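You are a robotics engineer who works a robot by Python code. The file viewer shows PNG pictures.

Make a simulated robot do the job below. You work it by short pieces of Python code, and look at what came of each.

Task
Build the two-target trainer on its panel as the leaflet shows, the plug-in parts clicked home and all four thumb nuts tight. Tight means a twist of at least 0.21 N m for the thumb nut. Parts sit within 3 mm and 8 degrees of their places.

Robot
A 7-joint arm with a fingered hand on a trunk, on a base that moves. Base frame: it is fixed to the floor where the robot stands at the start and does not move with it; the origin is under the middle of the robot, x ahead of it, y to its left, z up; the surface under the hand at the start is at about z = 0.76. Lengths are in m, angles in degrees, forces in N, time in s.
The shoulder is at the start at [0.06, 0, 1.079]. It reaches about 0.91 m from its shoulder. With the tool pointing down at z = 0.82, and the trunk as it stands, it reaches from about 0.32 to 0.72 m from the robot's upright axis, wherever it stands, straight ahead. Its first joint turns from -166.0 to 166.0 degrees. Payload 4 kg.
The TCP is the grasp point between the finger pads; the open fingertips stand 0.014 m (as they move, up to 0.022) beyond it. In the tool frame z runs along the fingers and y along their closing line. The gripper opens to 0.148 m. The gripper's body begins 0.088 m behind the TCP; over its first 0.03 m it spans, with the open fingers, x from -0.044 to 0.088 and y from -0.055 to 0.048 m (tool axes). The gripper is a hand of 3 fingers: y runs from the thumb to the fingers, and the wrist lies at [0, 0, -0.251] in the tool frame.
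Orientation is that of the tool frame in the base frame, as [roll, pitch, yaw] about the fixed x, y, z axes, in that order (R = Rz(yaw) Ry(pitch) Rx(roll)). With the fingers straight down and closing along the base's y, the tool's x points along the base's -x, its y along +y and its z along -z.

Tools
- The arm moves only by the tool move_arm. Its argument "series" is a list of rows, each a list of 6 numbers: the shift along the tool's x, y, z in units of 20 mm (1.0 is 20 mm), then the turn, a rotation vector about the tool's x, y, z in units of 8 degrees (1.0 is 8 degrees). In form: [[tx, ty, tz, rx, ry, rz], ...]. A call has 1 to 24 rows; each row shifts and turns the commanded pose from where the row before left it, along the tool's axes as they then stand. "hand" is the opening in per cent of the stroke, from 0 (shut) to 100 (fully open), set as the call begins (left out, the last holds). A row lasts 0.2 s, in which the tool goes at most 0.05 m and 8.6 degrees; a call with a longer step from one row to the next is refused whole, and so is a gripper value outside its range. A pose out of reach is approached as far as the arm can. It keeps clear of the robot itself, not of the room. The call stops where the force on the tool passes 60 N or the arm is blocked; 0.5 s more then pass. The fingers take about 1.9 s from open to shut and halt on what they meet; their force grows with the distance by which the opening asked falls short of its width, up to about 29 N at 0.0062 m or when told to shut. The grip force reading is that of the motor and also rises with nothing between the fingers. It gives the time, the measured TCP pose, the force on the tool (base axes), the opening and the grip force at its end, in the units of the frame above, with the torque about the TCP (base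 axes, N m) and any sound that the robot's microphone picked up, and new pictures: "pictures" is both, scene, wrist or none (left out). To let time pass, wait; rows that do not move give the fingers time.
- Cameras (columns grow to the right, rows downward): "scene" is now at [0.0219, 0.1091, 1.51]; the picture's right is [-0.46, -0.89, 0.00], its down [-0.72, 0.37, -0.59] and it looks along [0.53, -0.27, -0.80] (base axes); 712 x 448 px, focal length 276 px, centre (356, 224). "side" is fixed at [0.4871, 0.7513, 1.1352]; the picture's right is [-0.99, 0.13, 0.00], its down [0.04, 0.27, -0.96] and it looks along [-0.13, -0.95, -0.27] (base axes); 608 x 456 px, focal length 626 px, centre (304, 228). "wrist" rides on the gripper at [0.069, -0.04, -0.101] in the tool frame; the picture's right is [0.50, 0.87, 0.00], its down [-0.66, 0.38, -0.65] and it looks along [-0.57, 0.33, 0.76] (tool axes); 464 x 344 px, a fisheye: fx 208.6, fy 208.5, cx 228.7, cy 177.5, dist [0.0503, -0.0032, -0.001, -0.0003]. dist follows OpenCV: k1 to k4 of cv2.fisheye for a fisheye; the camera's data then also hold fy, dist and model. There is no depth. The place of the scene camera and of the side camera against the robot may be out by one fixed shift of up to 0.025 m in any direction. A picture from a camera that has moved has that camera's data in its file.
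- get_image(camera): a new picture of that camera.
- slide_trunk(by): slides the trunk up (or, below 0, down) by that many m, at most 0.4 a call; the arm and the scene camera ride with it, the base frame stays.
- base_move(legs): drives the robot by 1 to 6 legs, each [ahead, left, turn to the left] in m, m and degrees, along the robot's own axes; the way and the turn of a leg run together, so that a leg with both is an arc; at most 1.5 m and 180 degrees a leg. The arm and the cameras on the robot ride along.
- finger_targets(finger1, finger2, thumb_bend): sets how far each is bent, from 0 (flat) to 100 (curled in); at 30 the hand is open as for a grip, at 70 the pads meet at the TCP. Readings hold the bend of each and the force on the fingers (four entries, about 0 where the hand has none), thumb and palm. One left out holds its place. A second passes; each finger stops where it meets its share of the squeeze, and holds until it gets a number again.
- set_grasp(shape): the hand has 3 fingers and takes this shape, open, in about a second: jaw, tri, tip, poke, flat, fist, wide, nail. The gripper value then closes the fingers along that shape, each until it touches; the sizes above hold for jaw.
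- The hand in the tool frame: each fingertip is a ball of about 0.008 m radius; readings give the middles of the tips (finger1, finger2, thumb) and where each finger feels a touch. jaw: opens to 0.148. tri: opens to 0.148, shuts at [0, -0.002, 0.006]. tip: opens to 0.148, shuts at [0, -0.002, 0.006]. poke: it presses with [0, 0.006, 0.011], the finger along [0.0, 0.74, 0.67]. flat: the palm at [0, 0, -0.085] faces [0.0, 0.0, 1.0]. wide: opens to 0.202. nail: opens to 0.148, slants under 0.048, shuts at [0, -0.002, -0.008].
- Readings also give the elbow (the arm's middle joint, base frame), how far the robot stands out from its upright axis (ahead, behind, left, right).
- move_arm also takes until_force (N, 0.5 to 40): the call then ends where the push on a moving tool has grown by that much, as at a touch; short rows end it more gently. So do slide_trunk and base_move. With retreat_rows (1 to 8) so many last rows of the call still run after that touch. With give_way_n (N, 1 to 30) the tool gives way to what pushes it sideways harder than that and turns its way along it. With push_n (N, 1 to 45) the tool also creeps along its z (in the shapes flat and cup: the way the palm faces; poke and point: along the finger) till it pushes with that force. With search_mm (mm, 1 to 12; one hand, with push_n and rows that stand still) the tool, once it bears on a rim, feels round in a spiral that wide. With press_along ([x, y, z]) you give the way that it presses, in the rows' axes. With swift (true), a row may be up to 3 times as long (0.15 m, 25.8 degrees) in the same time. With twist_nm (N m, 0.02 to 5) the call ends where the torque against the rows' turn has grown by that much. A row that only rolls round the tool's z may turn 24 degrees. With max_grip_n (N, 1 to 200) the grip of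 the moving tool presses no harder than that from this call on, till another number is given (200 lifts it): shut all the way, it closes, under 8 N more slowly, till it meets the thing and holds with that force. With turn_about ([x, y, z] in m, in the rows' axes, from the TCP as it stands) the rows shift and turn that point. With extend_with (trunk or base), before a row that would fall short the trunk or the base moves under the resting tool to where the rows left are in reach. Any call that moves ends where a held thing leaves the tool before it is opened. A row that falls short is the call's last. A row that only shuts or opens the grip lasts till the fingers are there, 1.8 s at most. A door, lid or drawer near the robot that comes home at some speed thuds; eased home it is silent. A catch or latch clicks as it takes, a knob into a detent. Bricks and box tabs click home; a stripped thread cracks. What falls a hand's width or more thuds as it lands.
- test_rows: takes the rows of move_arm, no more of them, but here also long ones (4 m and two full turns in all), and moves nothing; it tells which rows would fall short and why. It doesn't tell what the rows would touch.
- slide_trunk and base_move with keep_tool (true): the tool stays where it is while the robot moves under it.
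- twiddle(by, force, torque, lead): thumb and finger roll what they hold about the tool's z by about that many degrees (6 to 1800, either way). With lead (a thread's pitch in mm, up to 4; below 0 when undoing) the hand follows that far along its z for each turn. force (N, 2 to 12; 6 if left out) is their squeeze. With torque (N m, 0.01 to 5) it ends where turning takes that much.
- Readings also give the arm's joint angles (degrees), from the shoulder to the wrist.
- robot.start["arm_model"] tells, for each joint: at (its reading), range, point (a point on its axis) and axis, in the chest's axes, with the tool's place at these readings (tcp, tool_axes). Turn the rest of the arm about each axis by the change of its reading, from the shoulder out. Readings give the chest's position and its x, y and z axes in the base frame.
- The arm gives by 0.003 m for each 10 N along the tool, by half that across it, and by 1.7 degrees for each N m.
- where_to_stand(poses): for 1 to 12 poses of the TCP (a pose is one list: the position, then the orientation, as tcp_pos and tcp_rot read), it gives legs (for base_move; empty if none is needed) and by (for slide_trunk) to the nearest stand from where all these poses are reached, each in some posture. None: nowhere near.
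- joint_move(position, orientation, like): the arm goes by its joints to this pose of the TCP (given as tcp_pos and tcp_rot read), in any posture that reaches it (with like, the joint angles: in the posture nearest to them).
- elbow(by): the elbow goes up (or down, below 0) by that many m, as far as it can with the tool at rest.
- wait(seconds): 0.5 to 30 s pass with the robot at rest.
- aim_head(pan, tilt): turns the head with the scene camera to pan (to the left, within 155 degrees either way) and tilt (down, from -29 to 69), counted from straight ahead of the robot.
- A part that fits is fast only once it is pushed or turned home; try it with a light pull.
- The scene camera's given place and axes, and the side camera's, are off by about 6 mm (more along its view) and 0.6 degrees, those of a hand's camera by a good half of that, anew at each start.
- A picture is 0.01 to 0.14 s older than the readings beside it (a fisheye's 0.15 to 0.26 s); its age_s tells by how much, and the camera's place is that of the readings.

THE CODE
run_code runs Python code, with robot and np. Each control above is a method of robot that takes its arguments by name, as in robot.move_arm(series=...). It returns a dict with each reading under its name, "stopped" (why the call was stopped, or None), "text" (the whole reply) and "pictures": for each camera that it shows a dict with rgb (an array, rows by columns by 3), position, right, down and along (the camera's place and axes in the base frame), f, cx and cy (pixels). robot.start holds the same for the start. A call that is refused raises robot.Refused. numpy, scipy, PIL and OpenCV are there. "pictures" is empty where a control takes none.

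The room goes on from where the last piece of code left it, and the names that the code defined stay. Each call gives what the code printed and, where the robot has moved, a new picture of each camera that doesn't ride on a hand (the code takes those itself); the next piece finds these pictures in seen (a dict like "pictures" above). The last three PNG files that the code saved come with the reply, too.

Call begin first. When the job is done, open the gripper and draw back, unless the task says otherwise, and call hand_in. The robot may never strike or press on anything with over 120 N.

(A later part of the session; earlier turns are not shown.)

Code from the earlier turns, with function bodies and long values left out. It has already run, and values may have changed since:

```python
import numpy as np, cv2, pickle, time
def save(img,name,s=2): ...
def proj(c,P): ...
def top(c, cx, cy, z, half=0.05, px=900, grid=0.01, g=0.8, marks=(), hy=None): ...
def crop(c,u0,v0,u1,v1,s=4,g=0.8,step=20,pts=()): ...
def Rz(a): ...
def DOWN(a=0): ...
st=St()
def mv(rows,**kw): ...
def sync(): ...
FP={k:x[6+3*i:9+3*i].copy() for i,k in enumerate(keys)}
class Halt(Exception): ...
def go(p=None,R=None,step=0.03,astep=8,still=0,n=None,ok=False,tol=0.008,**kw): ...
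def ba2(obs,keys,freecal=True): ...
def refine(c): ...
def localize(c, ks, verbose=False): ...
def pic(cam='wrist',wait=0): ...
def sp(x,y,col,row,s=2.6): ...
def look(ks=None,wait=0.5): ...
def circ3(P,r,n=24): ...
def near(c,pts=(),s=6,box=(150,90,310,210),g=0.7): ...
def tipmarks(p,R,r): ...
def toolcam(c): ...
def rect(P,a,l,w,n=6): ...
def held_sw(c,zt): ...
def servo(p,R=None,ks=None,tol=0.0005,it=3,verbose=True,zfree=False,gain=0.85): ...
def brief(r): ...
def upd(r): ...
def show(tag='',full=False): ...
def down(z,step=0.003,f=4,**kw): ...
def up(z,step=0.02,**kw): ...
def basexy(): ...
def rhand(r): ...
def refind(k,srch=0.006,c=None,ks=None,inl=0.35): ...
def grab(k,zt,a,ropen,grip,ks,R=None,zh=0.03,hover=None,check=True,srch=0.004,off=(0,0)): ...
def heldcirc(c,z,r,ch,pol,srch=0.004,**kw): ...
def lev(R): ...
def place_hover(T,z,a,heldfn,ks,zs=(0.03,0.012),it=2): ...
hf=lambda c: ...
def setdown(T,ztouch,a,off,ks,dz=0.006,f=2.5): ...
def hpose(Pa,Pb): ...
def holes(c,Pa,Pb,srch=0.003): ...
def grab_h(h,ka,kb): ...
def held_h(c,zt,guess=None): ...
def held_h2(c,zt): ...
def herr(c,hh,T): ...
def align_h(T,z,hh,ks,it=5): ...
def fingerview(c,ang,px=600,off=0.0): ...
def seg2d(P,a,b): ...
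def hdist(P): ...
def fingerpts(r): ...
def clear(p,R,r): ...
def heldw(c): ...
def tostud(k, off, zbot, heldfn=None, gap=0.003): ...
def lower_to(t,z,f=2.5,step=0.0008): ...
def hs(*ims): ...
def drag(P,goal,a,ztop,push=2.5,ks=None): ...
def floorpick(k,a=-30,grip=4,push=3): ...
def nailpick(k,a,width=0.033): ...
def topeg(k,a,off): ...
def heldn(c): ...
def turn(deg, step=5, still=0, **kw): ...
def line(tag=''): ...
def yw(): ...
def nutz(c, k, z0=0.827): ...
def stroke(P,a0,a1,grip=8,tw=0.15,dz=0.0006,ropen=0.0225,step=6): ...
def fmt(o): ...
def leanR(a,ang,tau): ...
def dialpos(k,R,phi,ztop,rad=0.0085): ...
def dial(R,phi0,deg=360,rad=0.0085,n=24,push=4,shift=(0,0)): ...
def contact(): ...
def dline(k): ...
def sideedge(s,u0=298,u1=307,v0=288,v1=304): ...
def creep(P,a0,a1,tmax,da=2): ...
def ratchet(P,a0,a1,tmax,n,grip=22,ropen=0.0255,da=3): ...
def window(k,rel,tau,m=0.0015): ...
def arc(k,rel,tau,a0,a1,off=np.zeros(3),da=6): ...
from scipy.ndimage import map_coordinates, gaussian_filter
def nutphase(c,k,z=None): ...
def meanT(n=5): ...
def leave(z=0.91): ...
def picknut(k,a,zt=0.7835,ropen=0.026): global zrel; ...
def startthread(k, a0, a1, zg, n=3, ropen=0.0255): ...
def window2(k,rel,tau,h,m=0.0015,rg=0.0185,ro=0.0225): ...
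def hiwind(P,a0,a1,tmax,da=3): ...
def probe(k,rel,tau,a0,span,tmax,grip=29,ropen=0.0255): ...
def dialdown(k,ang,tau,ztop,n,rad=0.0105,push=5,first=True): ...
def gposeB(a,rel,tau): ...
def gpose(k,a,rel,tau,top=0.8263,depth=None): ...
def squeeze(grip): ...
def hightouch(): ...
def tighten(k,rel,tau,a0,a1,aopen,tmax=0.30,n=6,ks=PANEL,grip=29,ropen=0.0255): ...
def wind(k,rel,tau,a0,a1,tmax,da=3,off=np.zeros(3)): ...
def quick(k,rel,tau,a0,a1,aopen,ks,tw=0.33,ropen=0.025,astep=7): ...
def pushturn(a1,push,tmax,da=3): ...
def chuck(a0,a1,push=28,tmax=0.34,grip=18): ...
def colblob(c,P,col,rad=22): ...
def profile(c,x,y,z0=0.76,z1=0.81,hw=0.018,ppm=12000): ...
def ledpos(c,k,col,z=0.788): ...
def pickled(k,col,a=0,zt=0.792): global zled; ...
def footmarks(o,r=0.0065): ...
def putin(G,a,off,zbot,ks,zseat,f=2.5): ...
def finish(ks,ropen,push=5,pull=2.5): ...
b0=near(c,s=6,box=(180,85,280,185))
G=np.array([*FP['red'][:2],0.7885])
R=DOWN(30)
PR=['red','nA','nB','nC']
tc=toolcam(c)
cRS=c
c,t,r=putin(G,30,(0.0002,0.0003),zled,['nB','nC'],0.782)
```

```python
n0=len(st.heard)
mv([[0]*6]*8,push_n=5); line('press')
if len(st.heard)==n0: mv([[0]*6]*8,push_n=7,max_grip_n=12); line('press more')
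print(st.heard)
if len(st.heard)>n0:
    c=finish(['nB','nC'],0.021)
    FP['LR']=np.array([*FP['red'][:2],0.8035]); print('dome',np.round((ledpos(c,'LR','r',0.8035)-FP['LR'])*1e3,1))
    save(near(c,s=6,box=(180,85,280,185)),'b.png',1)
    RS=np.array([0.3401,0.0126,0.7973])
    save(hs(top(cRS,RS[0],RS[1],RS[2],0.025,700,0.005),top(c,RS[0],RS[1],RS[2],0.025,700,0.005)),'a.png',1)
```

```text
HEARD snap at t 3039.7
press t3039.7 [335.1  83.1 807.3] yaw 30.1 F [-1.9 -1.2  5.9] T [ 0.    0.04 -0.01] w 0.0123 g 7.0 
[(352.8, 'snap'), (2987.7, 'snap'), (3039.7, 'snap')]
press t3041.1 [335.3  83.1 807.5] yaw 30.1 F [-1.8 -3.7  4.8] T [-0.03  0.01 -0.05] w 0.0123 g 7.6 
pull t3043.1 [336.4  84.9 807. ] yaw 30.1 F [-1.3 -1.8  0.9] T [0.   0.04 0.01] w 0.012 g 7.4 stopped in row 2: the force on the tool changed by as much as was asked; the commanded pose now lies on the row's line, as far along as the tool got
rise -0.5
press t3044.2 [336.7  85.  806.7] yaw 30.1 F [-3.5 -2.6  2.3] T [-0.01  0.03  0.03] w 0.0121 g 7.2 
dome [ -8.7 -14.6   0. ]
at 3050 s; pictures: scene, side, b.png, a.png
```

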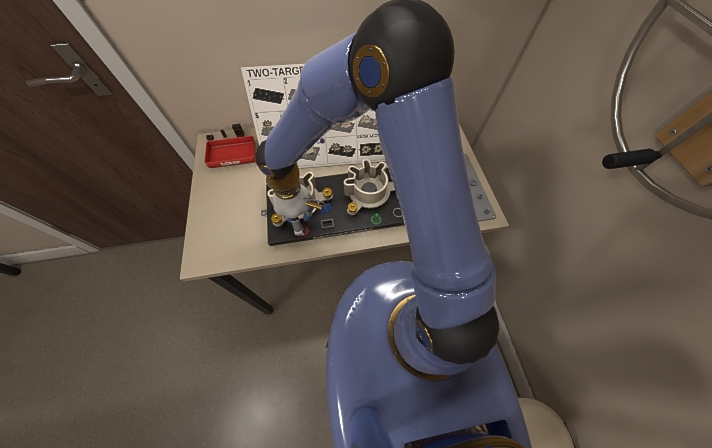

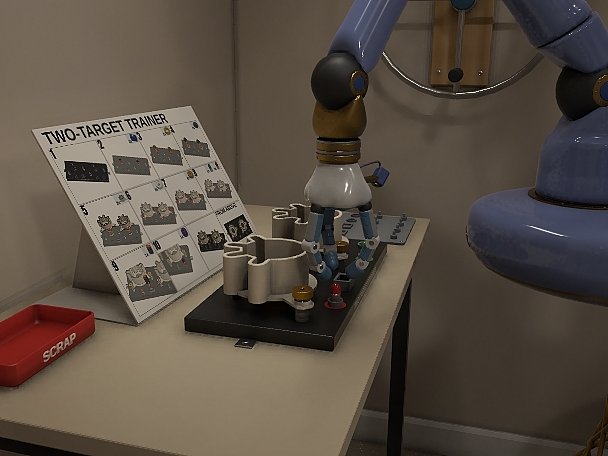

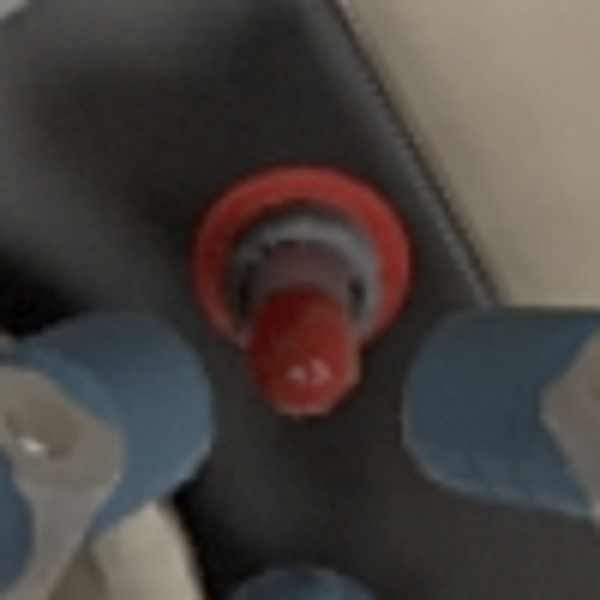

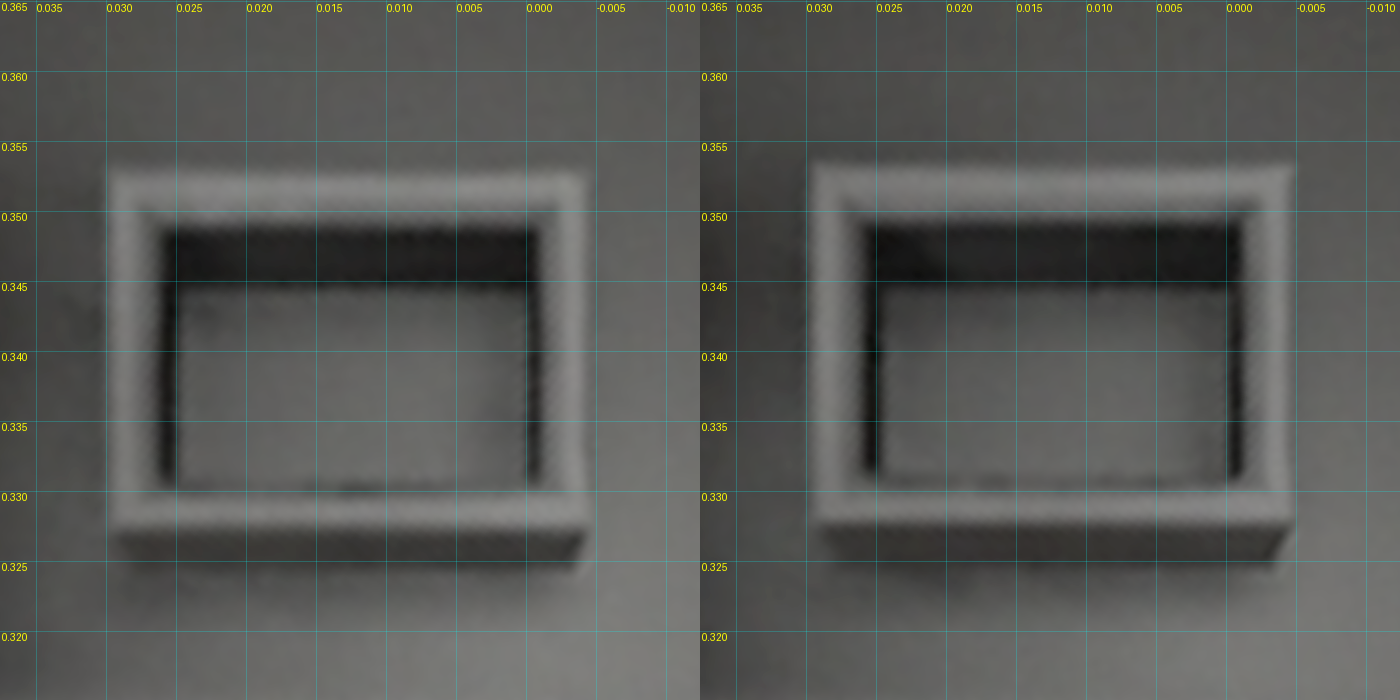

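```python
up(0.905,0.015); go([0.42,-0.22,0.91],DOWN(0),hand=rhand(0.034))
RC=[]
for p,a in (((0.494,-0.339,0.865),-30),((0.56,-0.339,0.875),-30),((0.43,-0.339,0.85),-30),((0.494,-0.37,0.85),50)):
    go([p[0],p[1],0.88],DOWN(a)); go(p,step=0.015)
    RC.append(look(['bz','nD'])); print(RC[-1]['used'],np.round((RC[-1]['tp']-p)*1e3,1))
def around(c,P,hw=45,s=6):
    u,v=np.array(proj(c,np.array(P))).ravel()[:2].astype(int); u=int(np.clip(u,hw,463-hw)); v=int(np.clip(v,hw,343-hw)); return crop(c,u-hw,v-hw,u+hw,v+hw,s,g=0.7,step=0)
save(hs(*[around(c,(0.494,-0.339,0.795),hw=40,s=5) for c in RC]),'a.png',1)
save(hs(*[top(c,0.494,-0.339,0.810,0.025,450,0.005) for c in RC]),'b.png',1)
```

```text
['bz', 'nD'] [ 2.1  1.4 -0.4]
['bz'] [-0.4  1.1 -2.6]
['nD'] [ 1.   0.7 -1.2]
['bz'] [ 0.7  1.5 -1.8]
at 3065 s; pictures: scene, side, a.png, b.png
```

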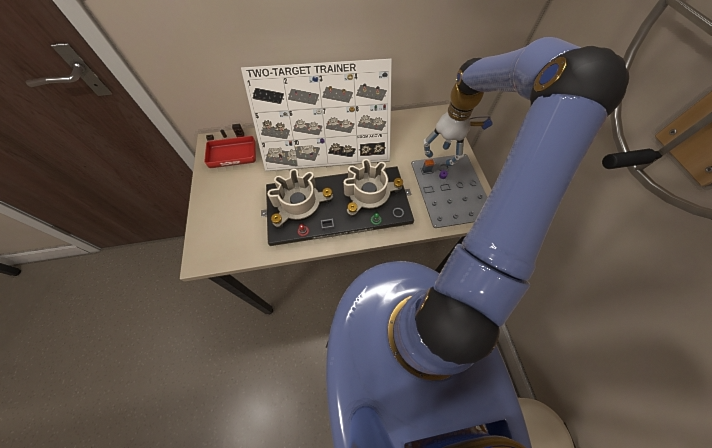

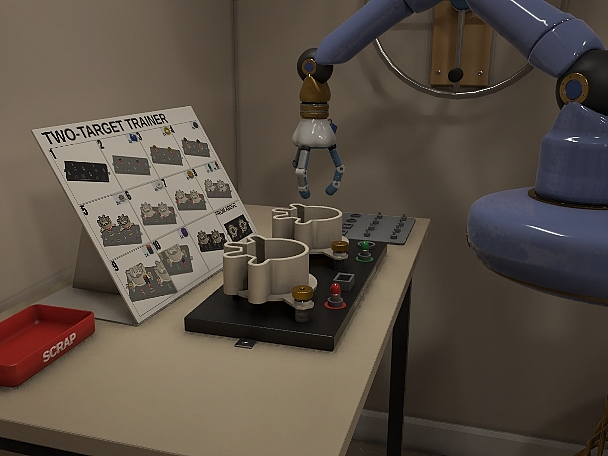

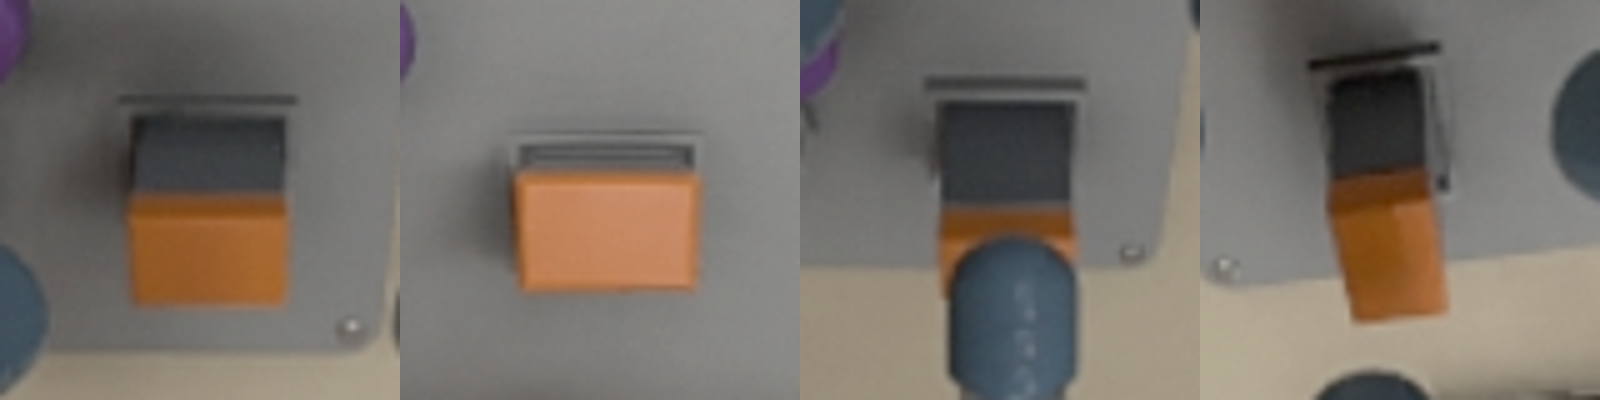

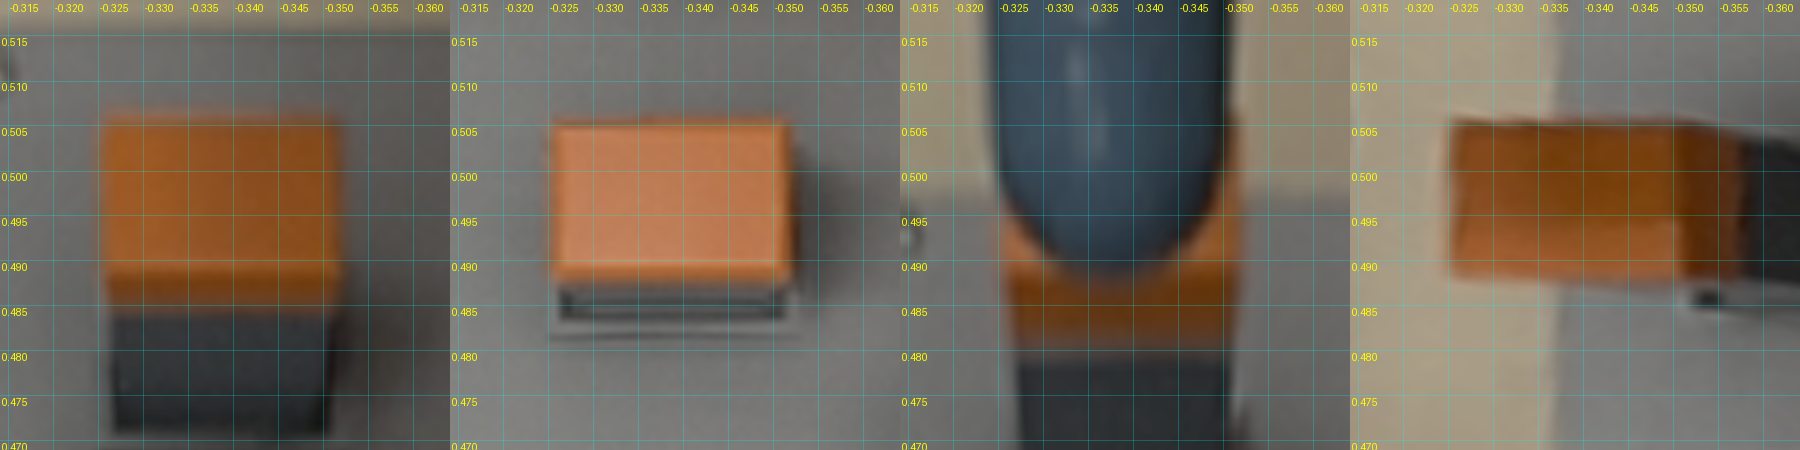

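```python
RK=np.array([0.4970,-0.3387,0.810]); R=DOWN(-90); g=np.array([RK[0]+0.0045,RK[1],0.8055])
up(0.88); go([g[0],g[1],0.88],DOWN(-20)); go(None,R,hand=rhand(0.028)); go([g[0],g[1],0.845],step=0.01)
KS=['bz','nD']
c=servo([g[0],g[1],0.84],R,KS,it=2)
def rectimg(c,P,a=0,l=0.0265,w=0.0174,half=0.022,px=600):
    return top(c,P[0],P[1],P[2],half,px,0.005,marks=[(q[0],q[1],0.0002) for q in rect(P,a,l,w)])
i0=rectimg(c,RK)
r=down(g[2],0.003,f=2.5); c=servo(g,R,KS,it=2); i1=rectimg(c,RK)
if r['stopped']: raise Halt('touch')
mv([[0]*6]*5,hand=0,max_grip_n=9); show('grip',True)
c=look(KS); i2=rectimg(c,RK); print(np.round((c['tp']-g)*1e3,1)); zrk=0.810-c['tp'][2]
save(hs(i0,i1,i2),'a.png',1); save(c['rgb'],'b.png',2)
```

```text
servo 2 err [-0.4  1.   0.1] 0.33 [] at [ 501.9 -339.7  839.9]
servo 2 err [0.2 0.7 0.9] 0.31 [] at [ 501.3 -339.4  804.6]
grip t 3080.8 p [ 502.3 -339.6  804.5] yaw -89.9 z [ 0.003  0.003 -1.   ] F [0.  0.  0.1] mF [0.13, -0.07, 0.05] T [-0.06  0.02  0.02] w 0.0214 g 8.7 []
   tips [[0.0152, 0.0102, 0.0054], [-0.0166, 0.0099, 0.0053], [0.0001, -0.0167, 0.006]] touch [[0.0132, 0.0064, 0.0053], [-0.0131, 0.0062, 0.0053], [-0.0001, -0.0119, 0.0059]] ff [7.4, 6.9, 0.0, 0.0, 8.7, 0.1] q [19.3, 50.9, -1.8, 84.9, 2.2, 43.9, -21.6]
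[-0.2 -0.7 -1.1]
at 3081 s; pictures: scene, side, a.png, b.png
```

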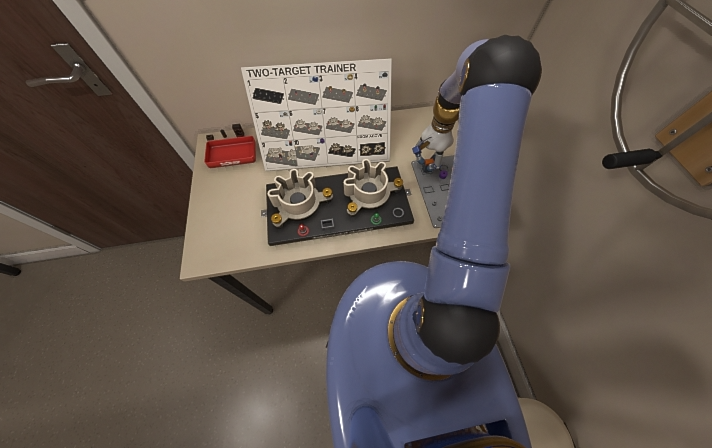

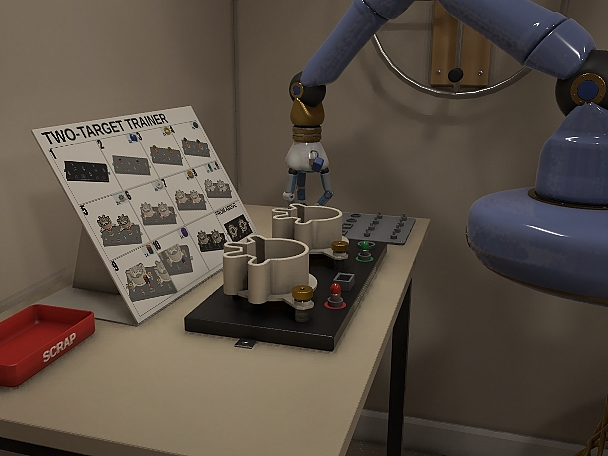

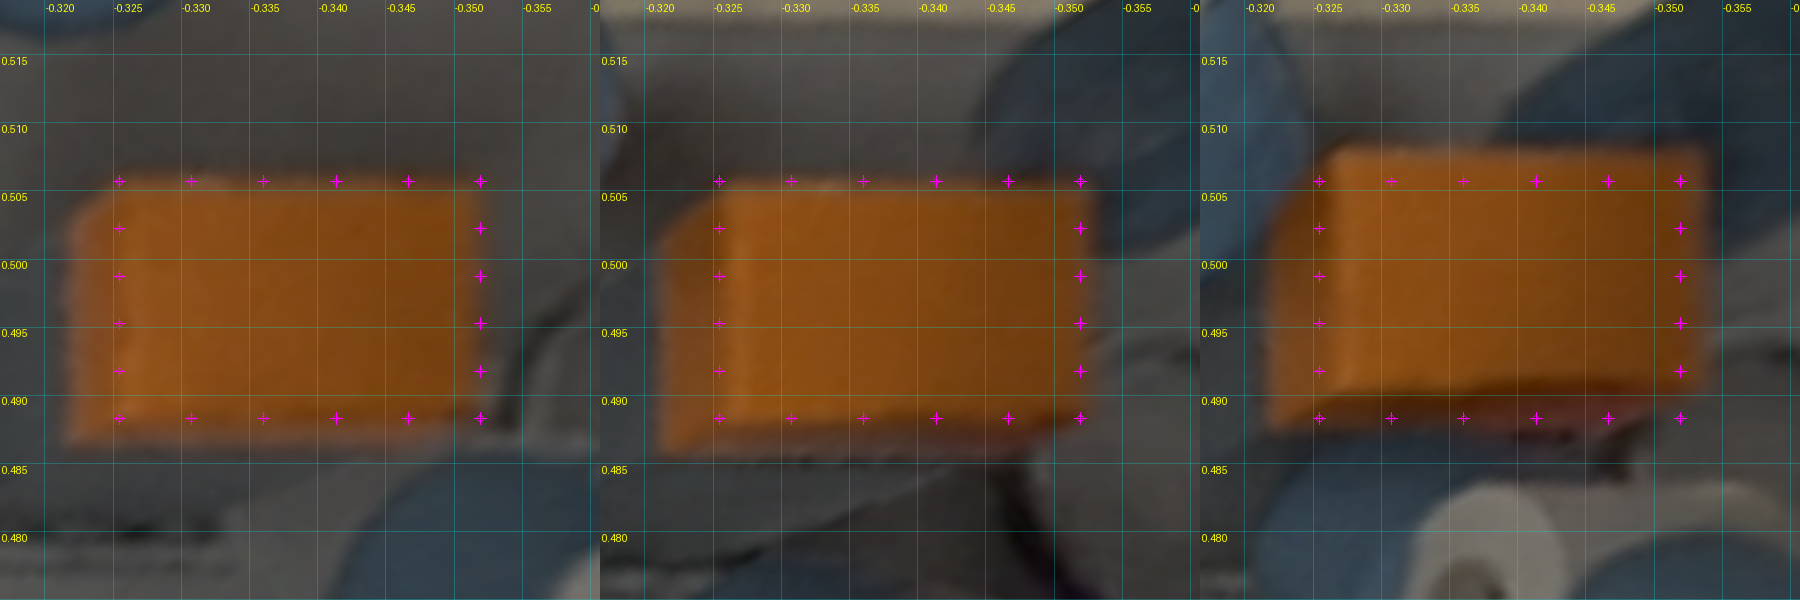

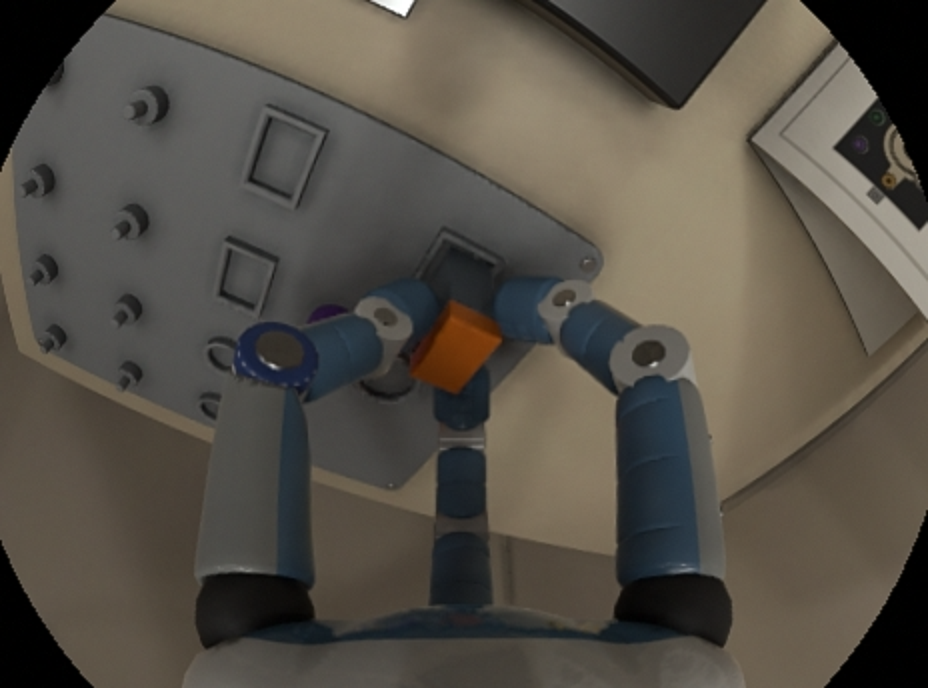

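```python
mv([[0]*6]*4,hand=rhand(0.027)); c=look(KS); i0=rectimg(c,RK); st.cp=c['tp'].copy()
g=np.array([RK[0]+0.0024,RK[1],0.8052])
c=servo(g,R,KS,it=3,tol=0.0004); i1=rectimg(c,RK)
mv([[0]*6]*5,hand=0,max_grip_n=9); show('grip',True)
c=look(KS); i2=rectimg(c,RK); print(np.round((c['tp']-g)*1e3,1)); zrk=0.810-c['tp'][2]; cg=c
save(hs(i0,i1,i2),'a.png',1)
```

```text
servo 2 err [-0.1 -0.3  0.6] 0.29 [] at [ 499.5 -338.4  804.6]
grip t 3088.2 p [ 500.3 -337.9  804. ] yaw -89.9 z [ 0.003  0.003 -1.   ] F [-0.3 -0.3 -0.7] mF [0.07, -0.05, 0.25] T [ 0.01  0.02 -0.01] w 0.0201 g 8.8 []
   tips [[0.0167, 0.0108, 0.0055], [-0.0181, 0.0103, 0.0062], [-0.0006, -0.0153, 0.0063]] touch [[0.0119, 0.007, 0.0061], [-0.0135, 0.0059, 0.0061], [0.0001, -0.0114, 0.0061]] ff [9.0, 8.7, 0.0, 0.0, 8.4, 0.0] q [19.3, 50.5, -1.8, 85.7, 2.2, 43.5, -21.7]
[ 0.1  0.3 -0.7]
at 3089 s; pictures: scene, side, a.png
```

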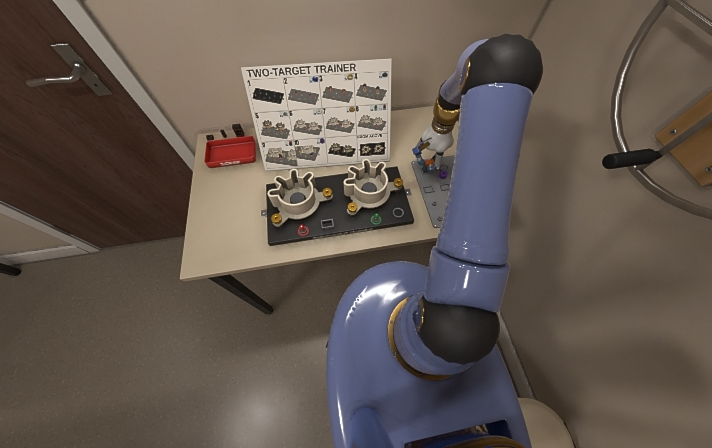

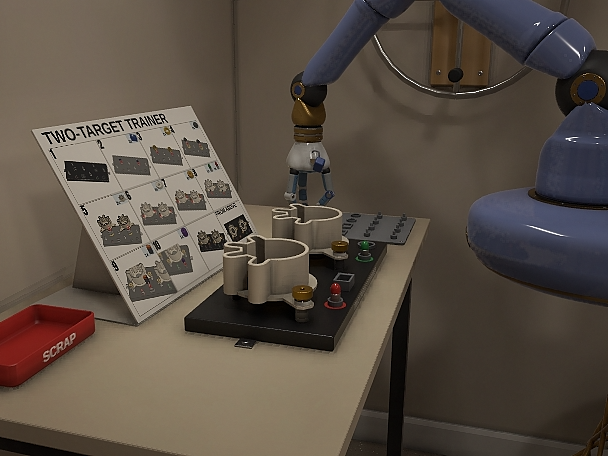

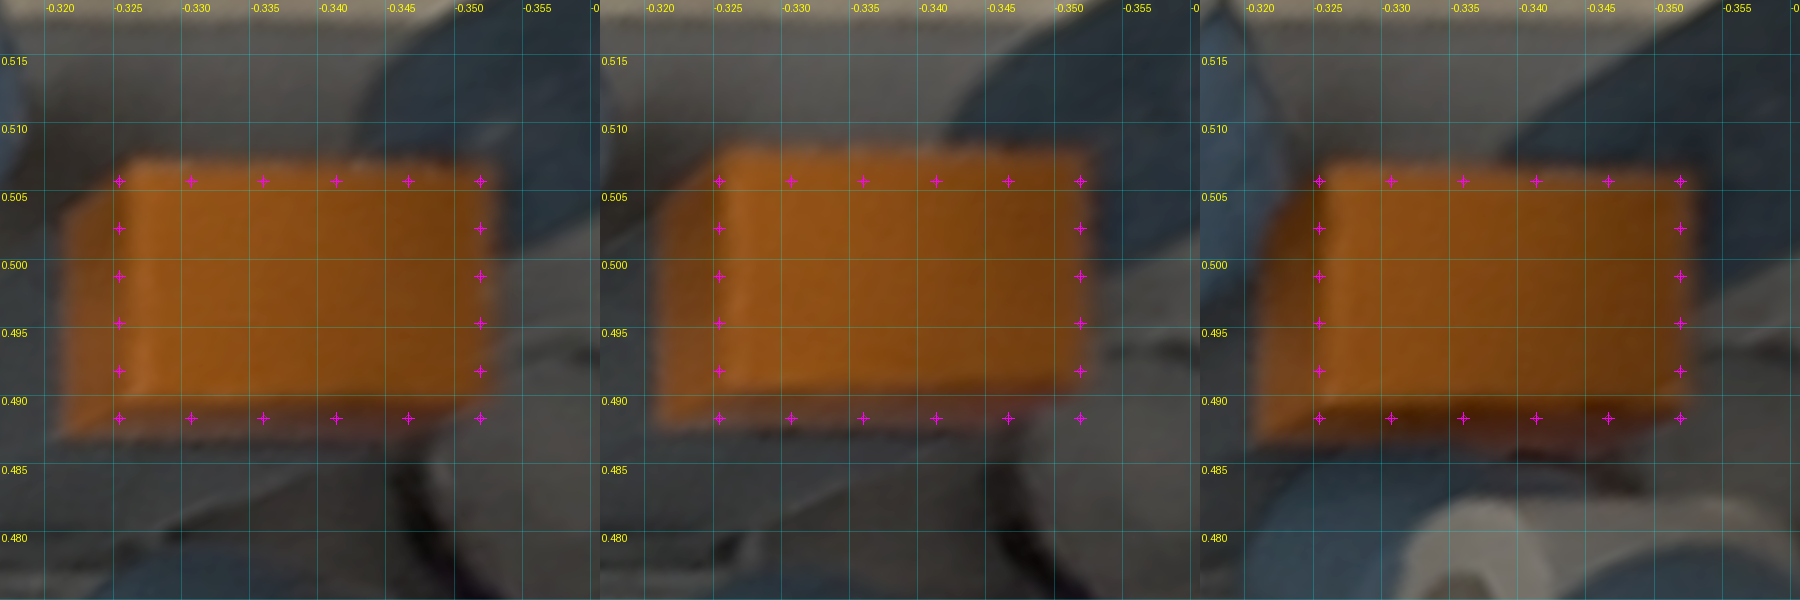

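```python
go([st.cp[0],st.cp[1],0.818],step=0.002,until_force=4); up(0.86,0.01); show('lifted',True)
c=look(KS); tc=toolcam(c)
zft=zrk-0.0435
# level tool frame: world axes at DOWN(0); at DOWN(-90) the world is that frame turned by -90
o=np.r_[(Rz(90)@(np.array([RK[0]+0.0012,RK[1]-0.0005,0])-[*cg['tp'][:2],0]))[:2],zrk]; print(o,zft)
i0=rectimg(tc,o,90); i1=rectimg(tc,np.r_[o[:2],zft],90)
up(0.925,0.015)
RS=np.array([0.3402,0.0126,0.7973])
t=RS-Rz(-90)@np.r_[o[:2],0]; t[2]=0.925
go(t); t[2]=0.87; go(t,step=0.012)
PK=['nA','nB','nC','nD']
c=servo(t,R,PK,it=1); tc=toolcam(c)
i2=rectimg(tc,o,90); i3=rectimg(c,RS,0,0.034,0.0254,half=0.025)
save(np.vstack([hs(i0,i1),hs(i2,i3)]),'a.png',1); save(c['rgb'],'b.png',2)
```

```text
lifted t 3092.0 p [ 498.9 -338.8  860.3] yaw -89.9 z [ 0.003  0.003 -1.   ] F [-0.1  0.8 -1.1] mF None T [ 0.01 -0.02 -0.02] w 0.0199 g 8.4 []
   tips [[0.0167, 0.0108, 0.0055], [-0.0181, 0.0103, 0.0062], [-0.0006, -0.0153, 0.0063]] touch [[0.0127, 0.0077, 0.0051], [-0.0144, 0.0063, 0.0065], [0.0007, -0.0116, 0.0063]] ff [9.5, 8.2, 0.0, 0.1, 7.9, 0.0] q [19.2, 44.6, -1.9, 85.9, 2.0, 49.3, -21.4]
[ 0.0008 -0.0013  0.0055] -0.03795403803579646
servo 1 err [-0.8 -0.2 -0.9] 0.28 ['nA'] at [342.3  13.6 870.9]
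at 3100 s; pictures: scene, side, a.png, b.png
```

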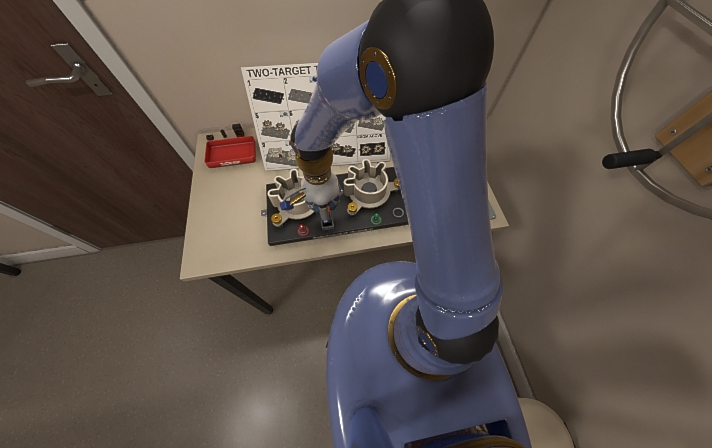

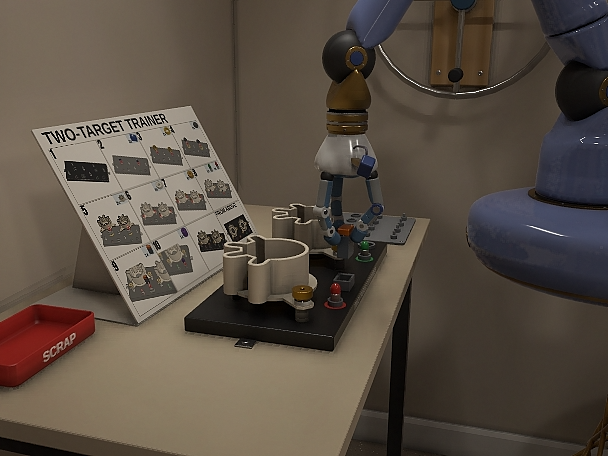

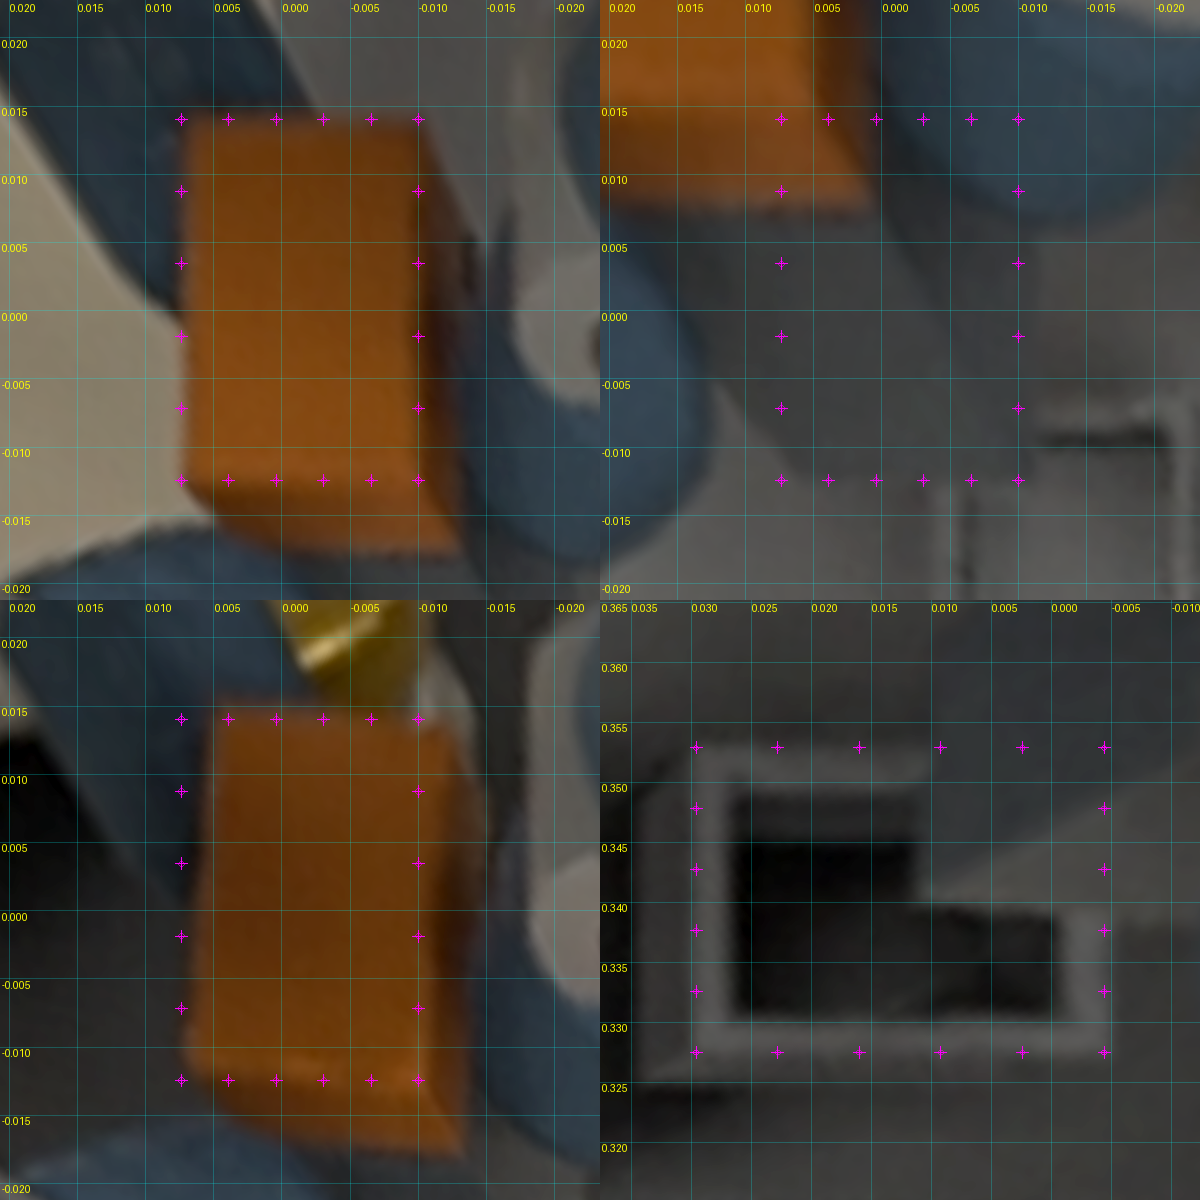

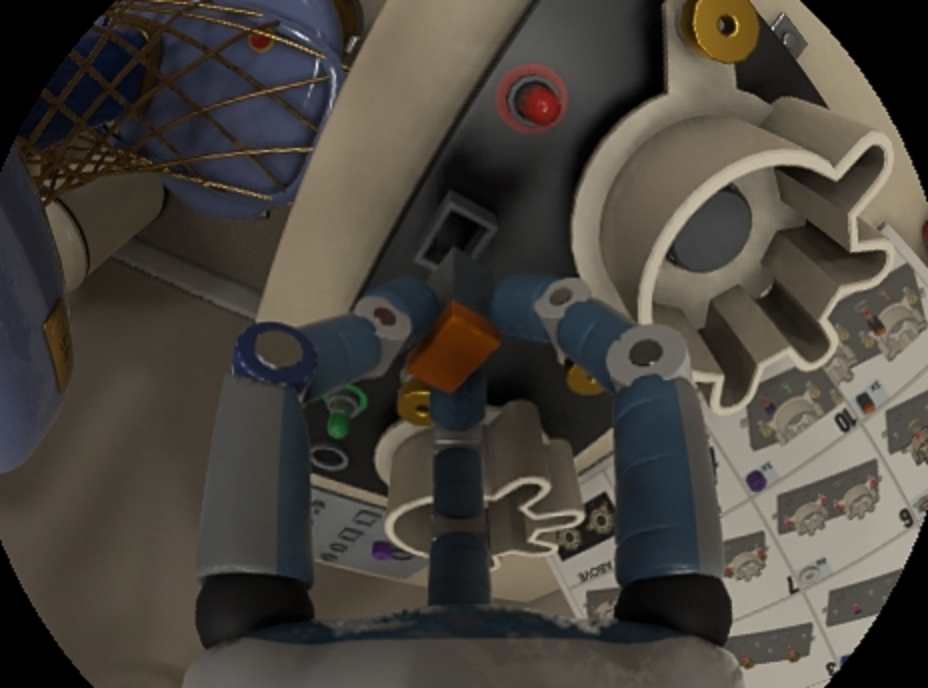

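```python
def heldrk(c,o0=(0.001,-0.002),a0=0.):
    tc=toolcam(c); a=c['rgb'].astype(float); O=(a[...,0]-a[...,2])/(a[...,0]+a[...,2]+20)
    o=np.array(o0,float); ang=a0
    for it in range(3):
        Rr=Rz(ang)[:2,:2]; E=[]
        for (n,tt,h,ts) in (((1,0),(0,1),0.01325,np.linspace(-0.006,0.006,9)),((0,1),(1,0),0.0087,np.linspace(-0.010,0.010,13))):
            n=Rr@n; tt=Rr@tt; ss=np.arange(-0.003,0.003,0.0001); off=[]
            for t_ in ts:
                P=np.array([[*(o+tt*t_+n*(h+s)),zrk] for s in ss]); uv=np.array([np.array(proj(tc,q)).ravel()[:2] for q in P])
                pr=map_coordinates(O,[uv[:,1],uv[:,0]],order=1); hi,lo=pr[:8].mean(),pr[-8:].mean()
                off.append(ss[0]+((pr-lo)/(hi-lo)).clip(0,1).sum()*0.0001 if hi-lo>0.25 else np.nan)
            off=np.array(off); m=np.isfinite(off); co=np.polyfit(ts[m],off[m],1) if m.sum()>3 else (0,0); E.append((n,co,m.sum()))
        o=o+E[0][0]*E[0][1][1]+E[1][0]*E[1][1][1]; ang+=np.degrees(np.arctan(E[1][1][0]))
    return np.round(o,5),round(float(ang),1),round(float(-np.degrees(E[0][1][0])),1),E[0][2],E[1][2]
for i in range(3):
    c=look(PK,wait=1.0); print(heldrk(c,a0=-5),st.r['fingertips'],st.r['finger forces'])
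tc=toolcam(c); o,ang=heldrk(c,a0=-5)[:2]
s=pic('side'); u,v=np.array(proj(s,np.array([RS[0],RS[1],0.83]))).ravel()[:2].astype(int)
save(hs(rectimg(tc,np.r_[o,zrk],90+ang),rectimg(tc,np.r_[o,zft],90+ang),crop(s,u-37,v-45,u+38,v+55,6,step=0)),'a.png',1)
```

```text
(array([ 0.0009, -0.0026]), -4.5, -3.6, np.int64(5), np.int64(13)) [[0.0168, 0.0086, 0.0063], [-0.0186, 0.0086, 0.0054], [0.0, -0.0173, 0.0061]] [5.6, 5.5, 0.0, 0.1, 6.6, 0.0]
(array([ 0.0008, -0.0026]), -3.5, -4.6, np.int64(5), np.int64(13)) [[0.0168, 0.0086, 0.0063], [-0.0186, 0.0086, 0.0054], [0.0, -0.0173, 0.0061]] [5.5, 5.6, 0.0, 0.1, 6.6, 0.1]
(array([ 0.0007, -0.0027]), -3.8, -4.8, np.int64(5), np.int64(13)) [[0.0168, 0.0086, 0.0063], [-0.0186, 0.0086, 0.0054], [0.0, -0.0173, 0.0061]] [5.6, 5.5, 0.0, 0.0, 6.6, 0.0]
at 3103 s; pictures: scene, side, a.png
```

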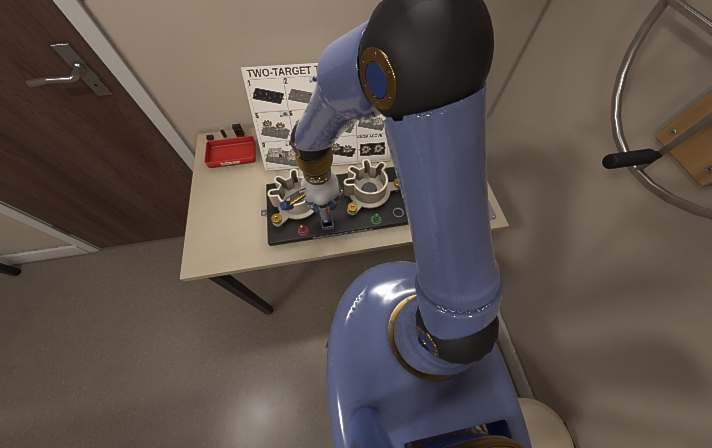

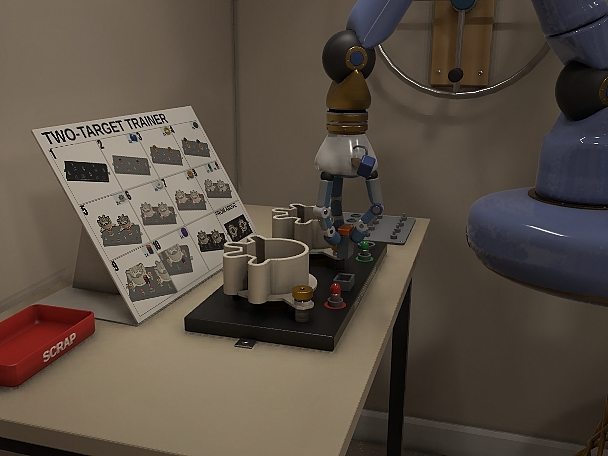

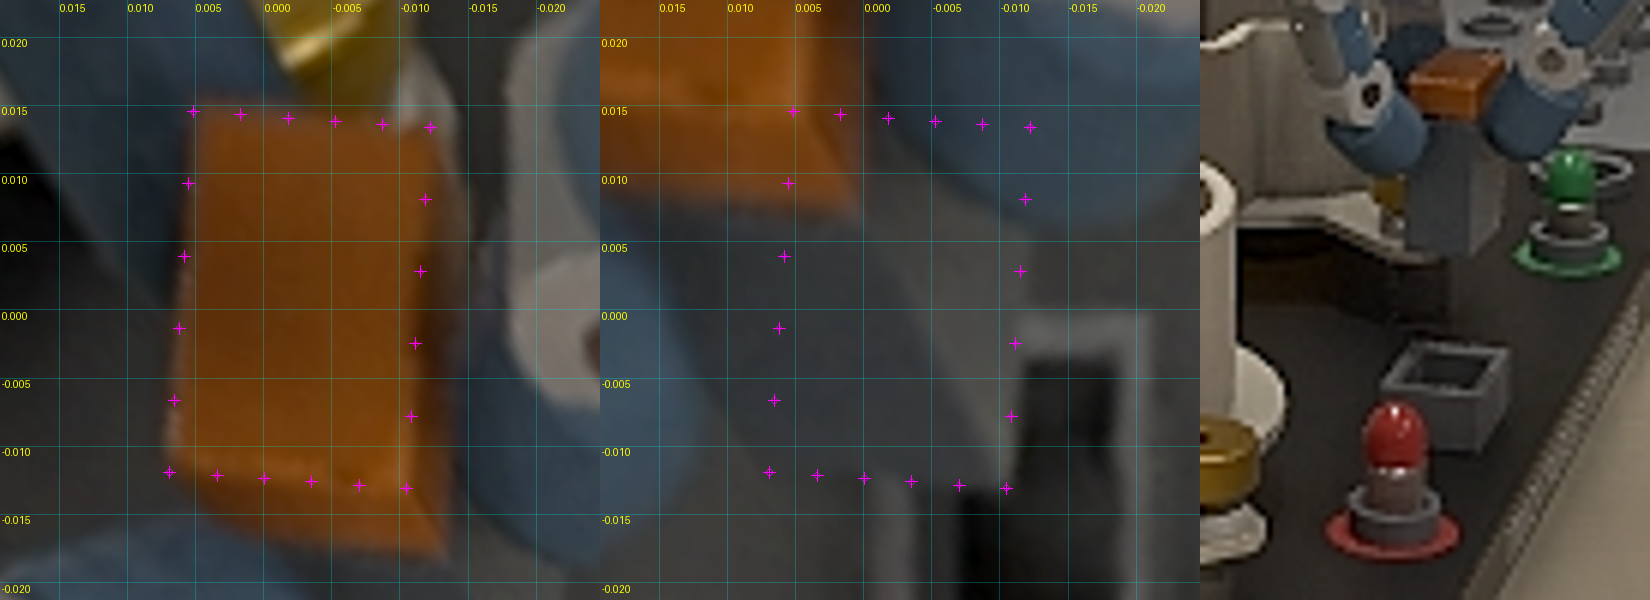

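```python
PK=['red','nA','nB','nC']
R=DOWN(-84.7); t=RS-Rz(-84.7)@np.array([0.0009,-0.0032,0]); t[2]=0.855
go(t,R,step=0.006,astep=3); c=look(PK); print(heldrk(c,a0=-5),c['used'])
i0=rectimg(c,RS,0,0.034,0.0254,half=0.025)
c,t,r=putin(RS,-84.7,(0.0009,-0.0032),zft,PK,0.782,f=3)
print(heldrk(c,a0=-5)); save(i0,'b.png',1)
```

```text
(array([ 0.0009, -0.003 ]), -2.7, -3.9, np.int64(9), np.int64(13)) ['red', 'nA', 'nB', 'nC']
servo 1 err [-0.6  0.4  0.3] 0.34 ['red', 'nA', 'nB', 'nC'] at [343.9  13.4 845.9]
servo 4 err [0.3 0.5 0.1] 0.3 ['red', 'nA', 'nB', 'nC'] at [343.   13.3 838.2]
HEARD snap at t 3117.2
down t 3117.2 p [343.2  12.8 821.4] yaw -84.9 z [ 0.003  0.002 -1.   ] F [-1.4  0.4  1.5] mF None T [-0.02  0.    0.04] w 0.0204 g 7.8 ['heard: snap', "stopped in row 24: the force on the tool changed by as much as was asked; the commanded pose now lies on the row's line, as far along as the tool got"]
   tips [[0.0174, 0.0087, 0.0055], [-0.0178, 0.0088, 0.006], [0.0002, -0.017, 0.0062]] touch [[0.0114, 0.0066, 0.006], [-0.015, 0.0037, 0.0052], [-0.0011, -0.0121, 0.0065]] ff [5.8, 6.4, 0.0, 0.0, 8.8, 0.0] q [-21.4, 31.9, 4.8, 122.0, -5.9, 26.1, 26.0]
xy err [-0.1 -0.2] foot z 782.3
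(array([ 0.002 , -0.0024]), -5.0, 0.6, np.int64(9), np.int64(13))
at 3118 s; pictures: scene, side, a.png, b.png
```

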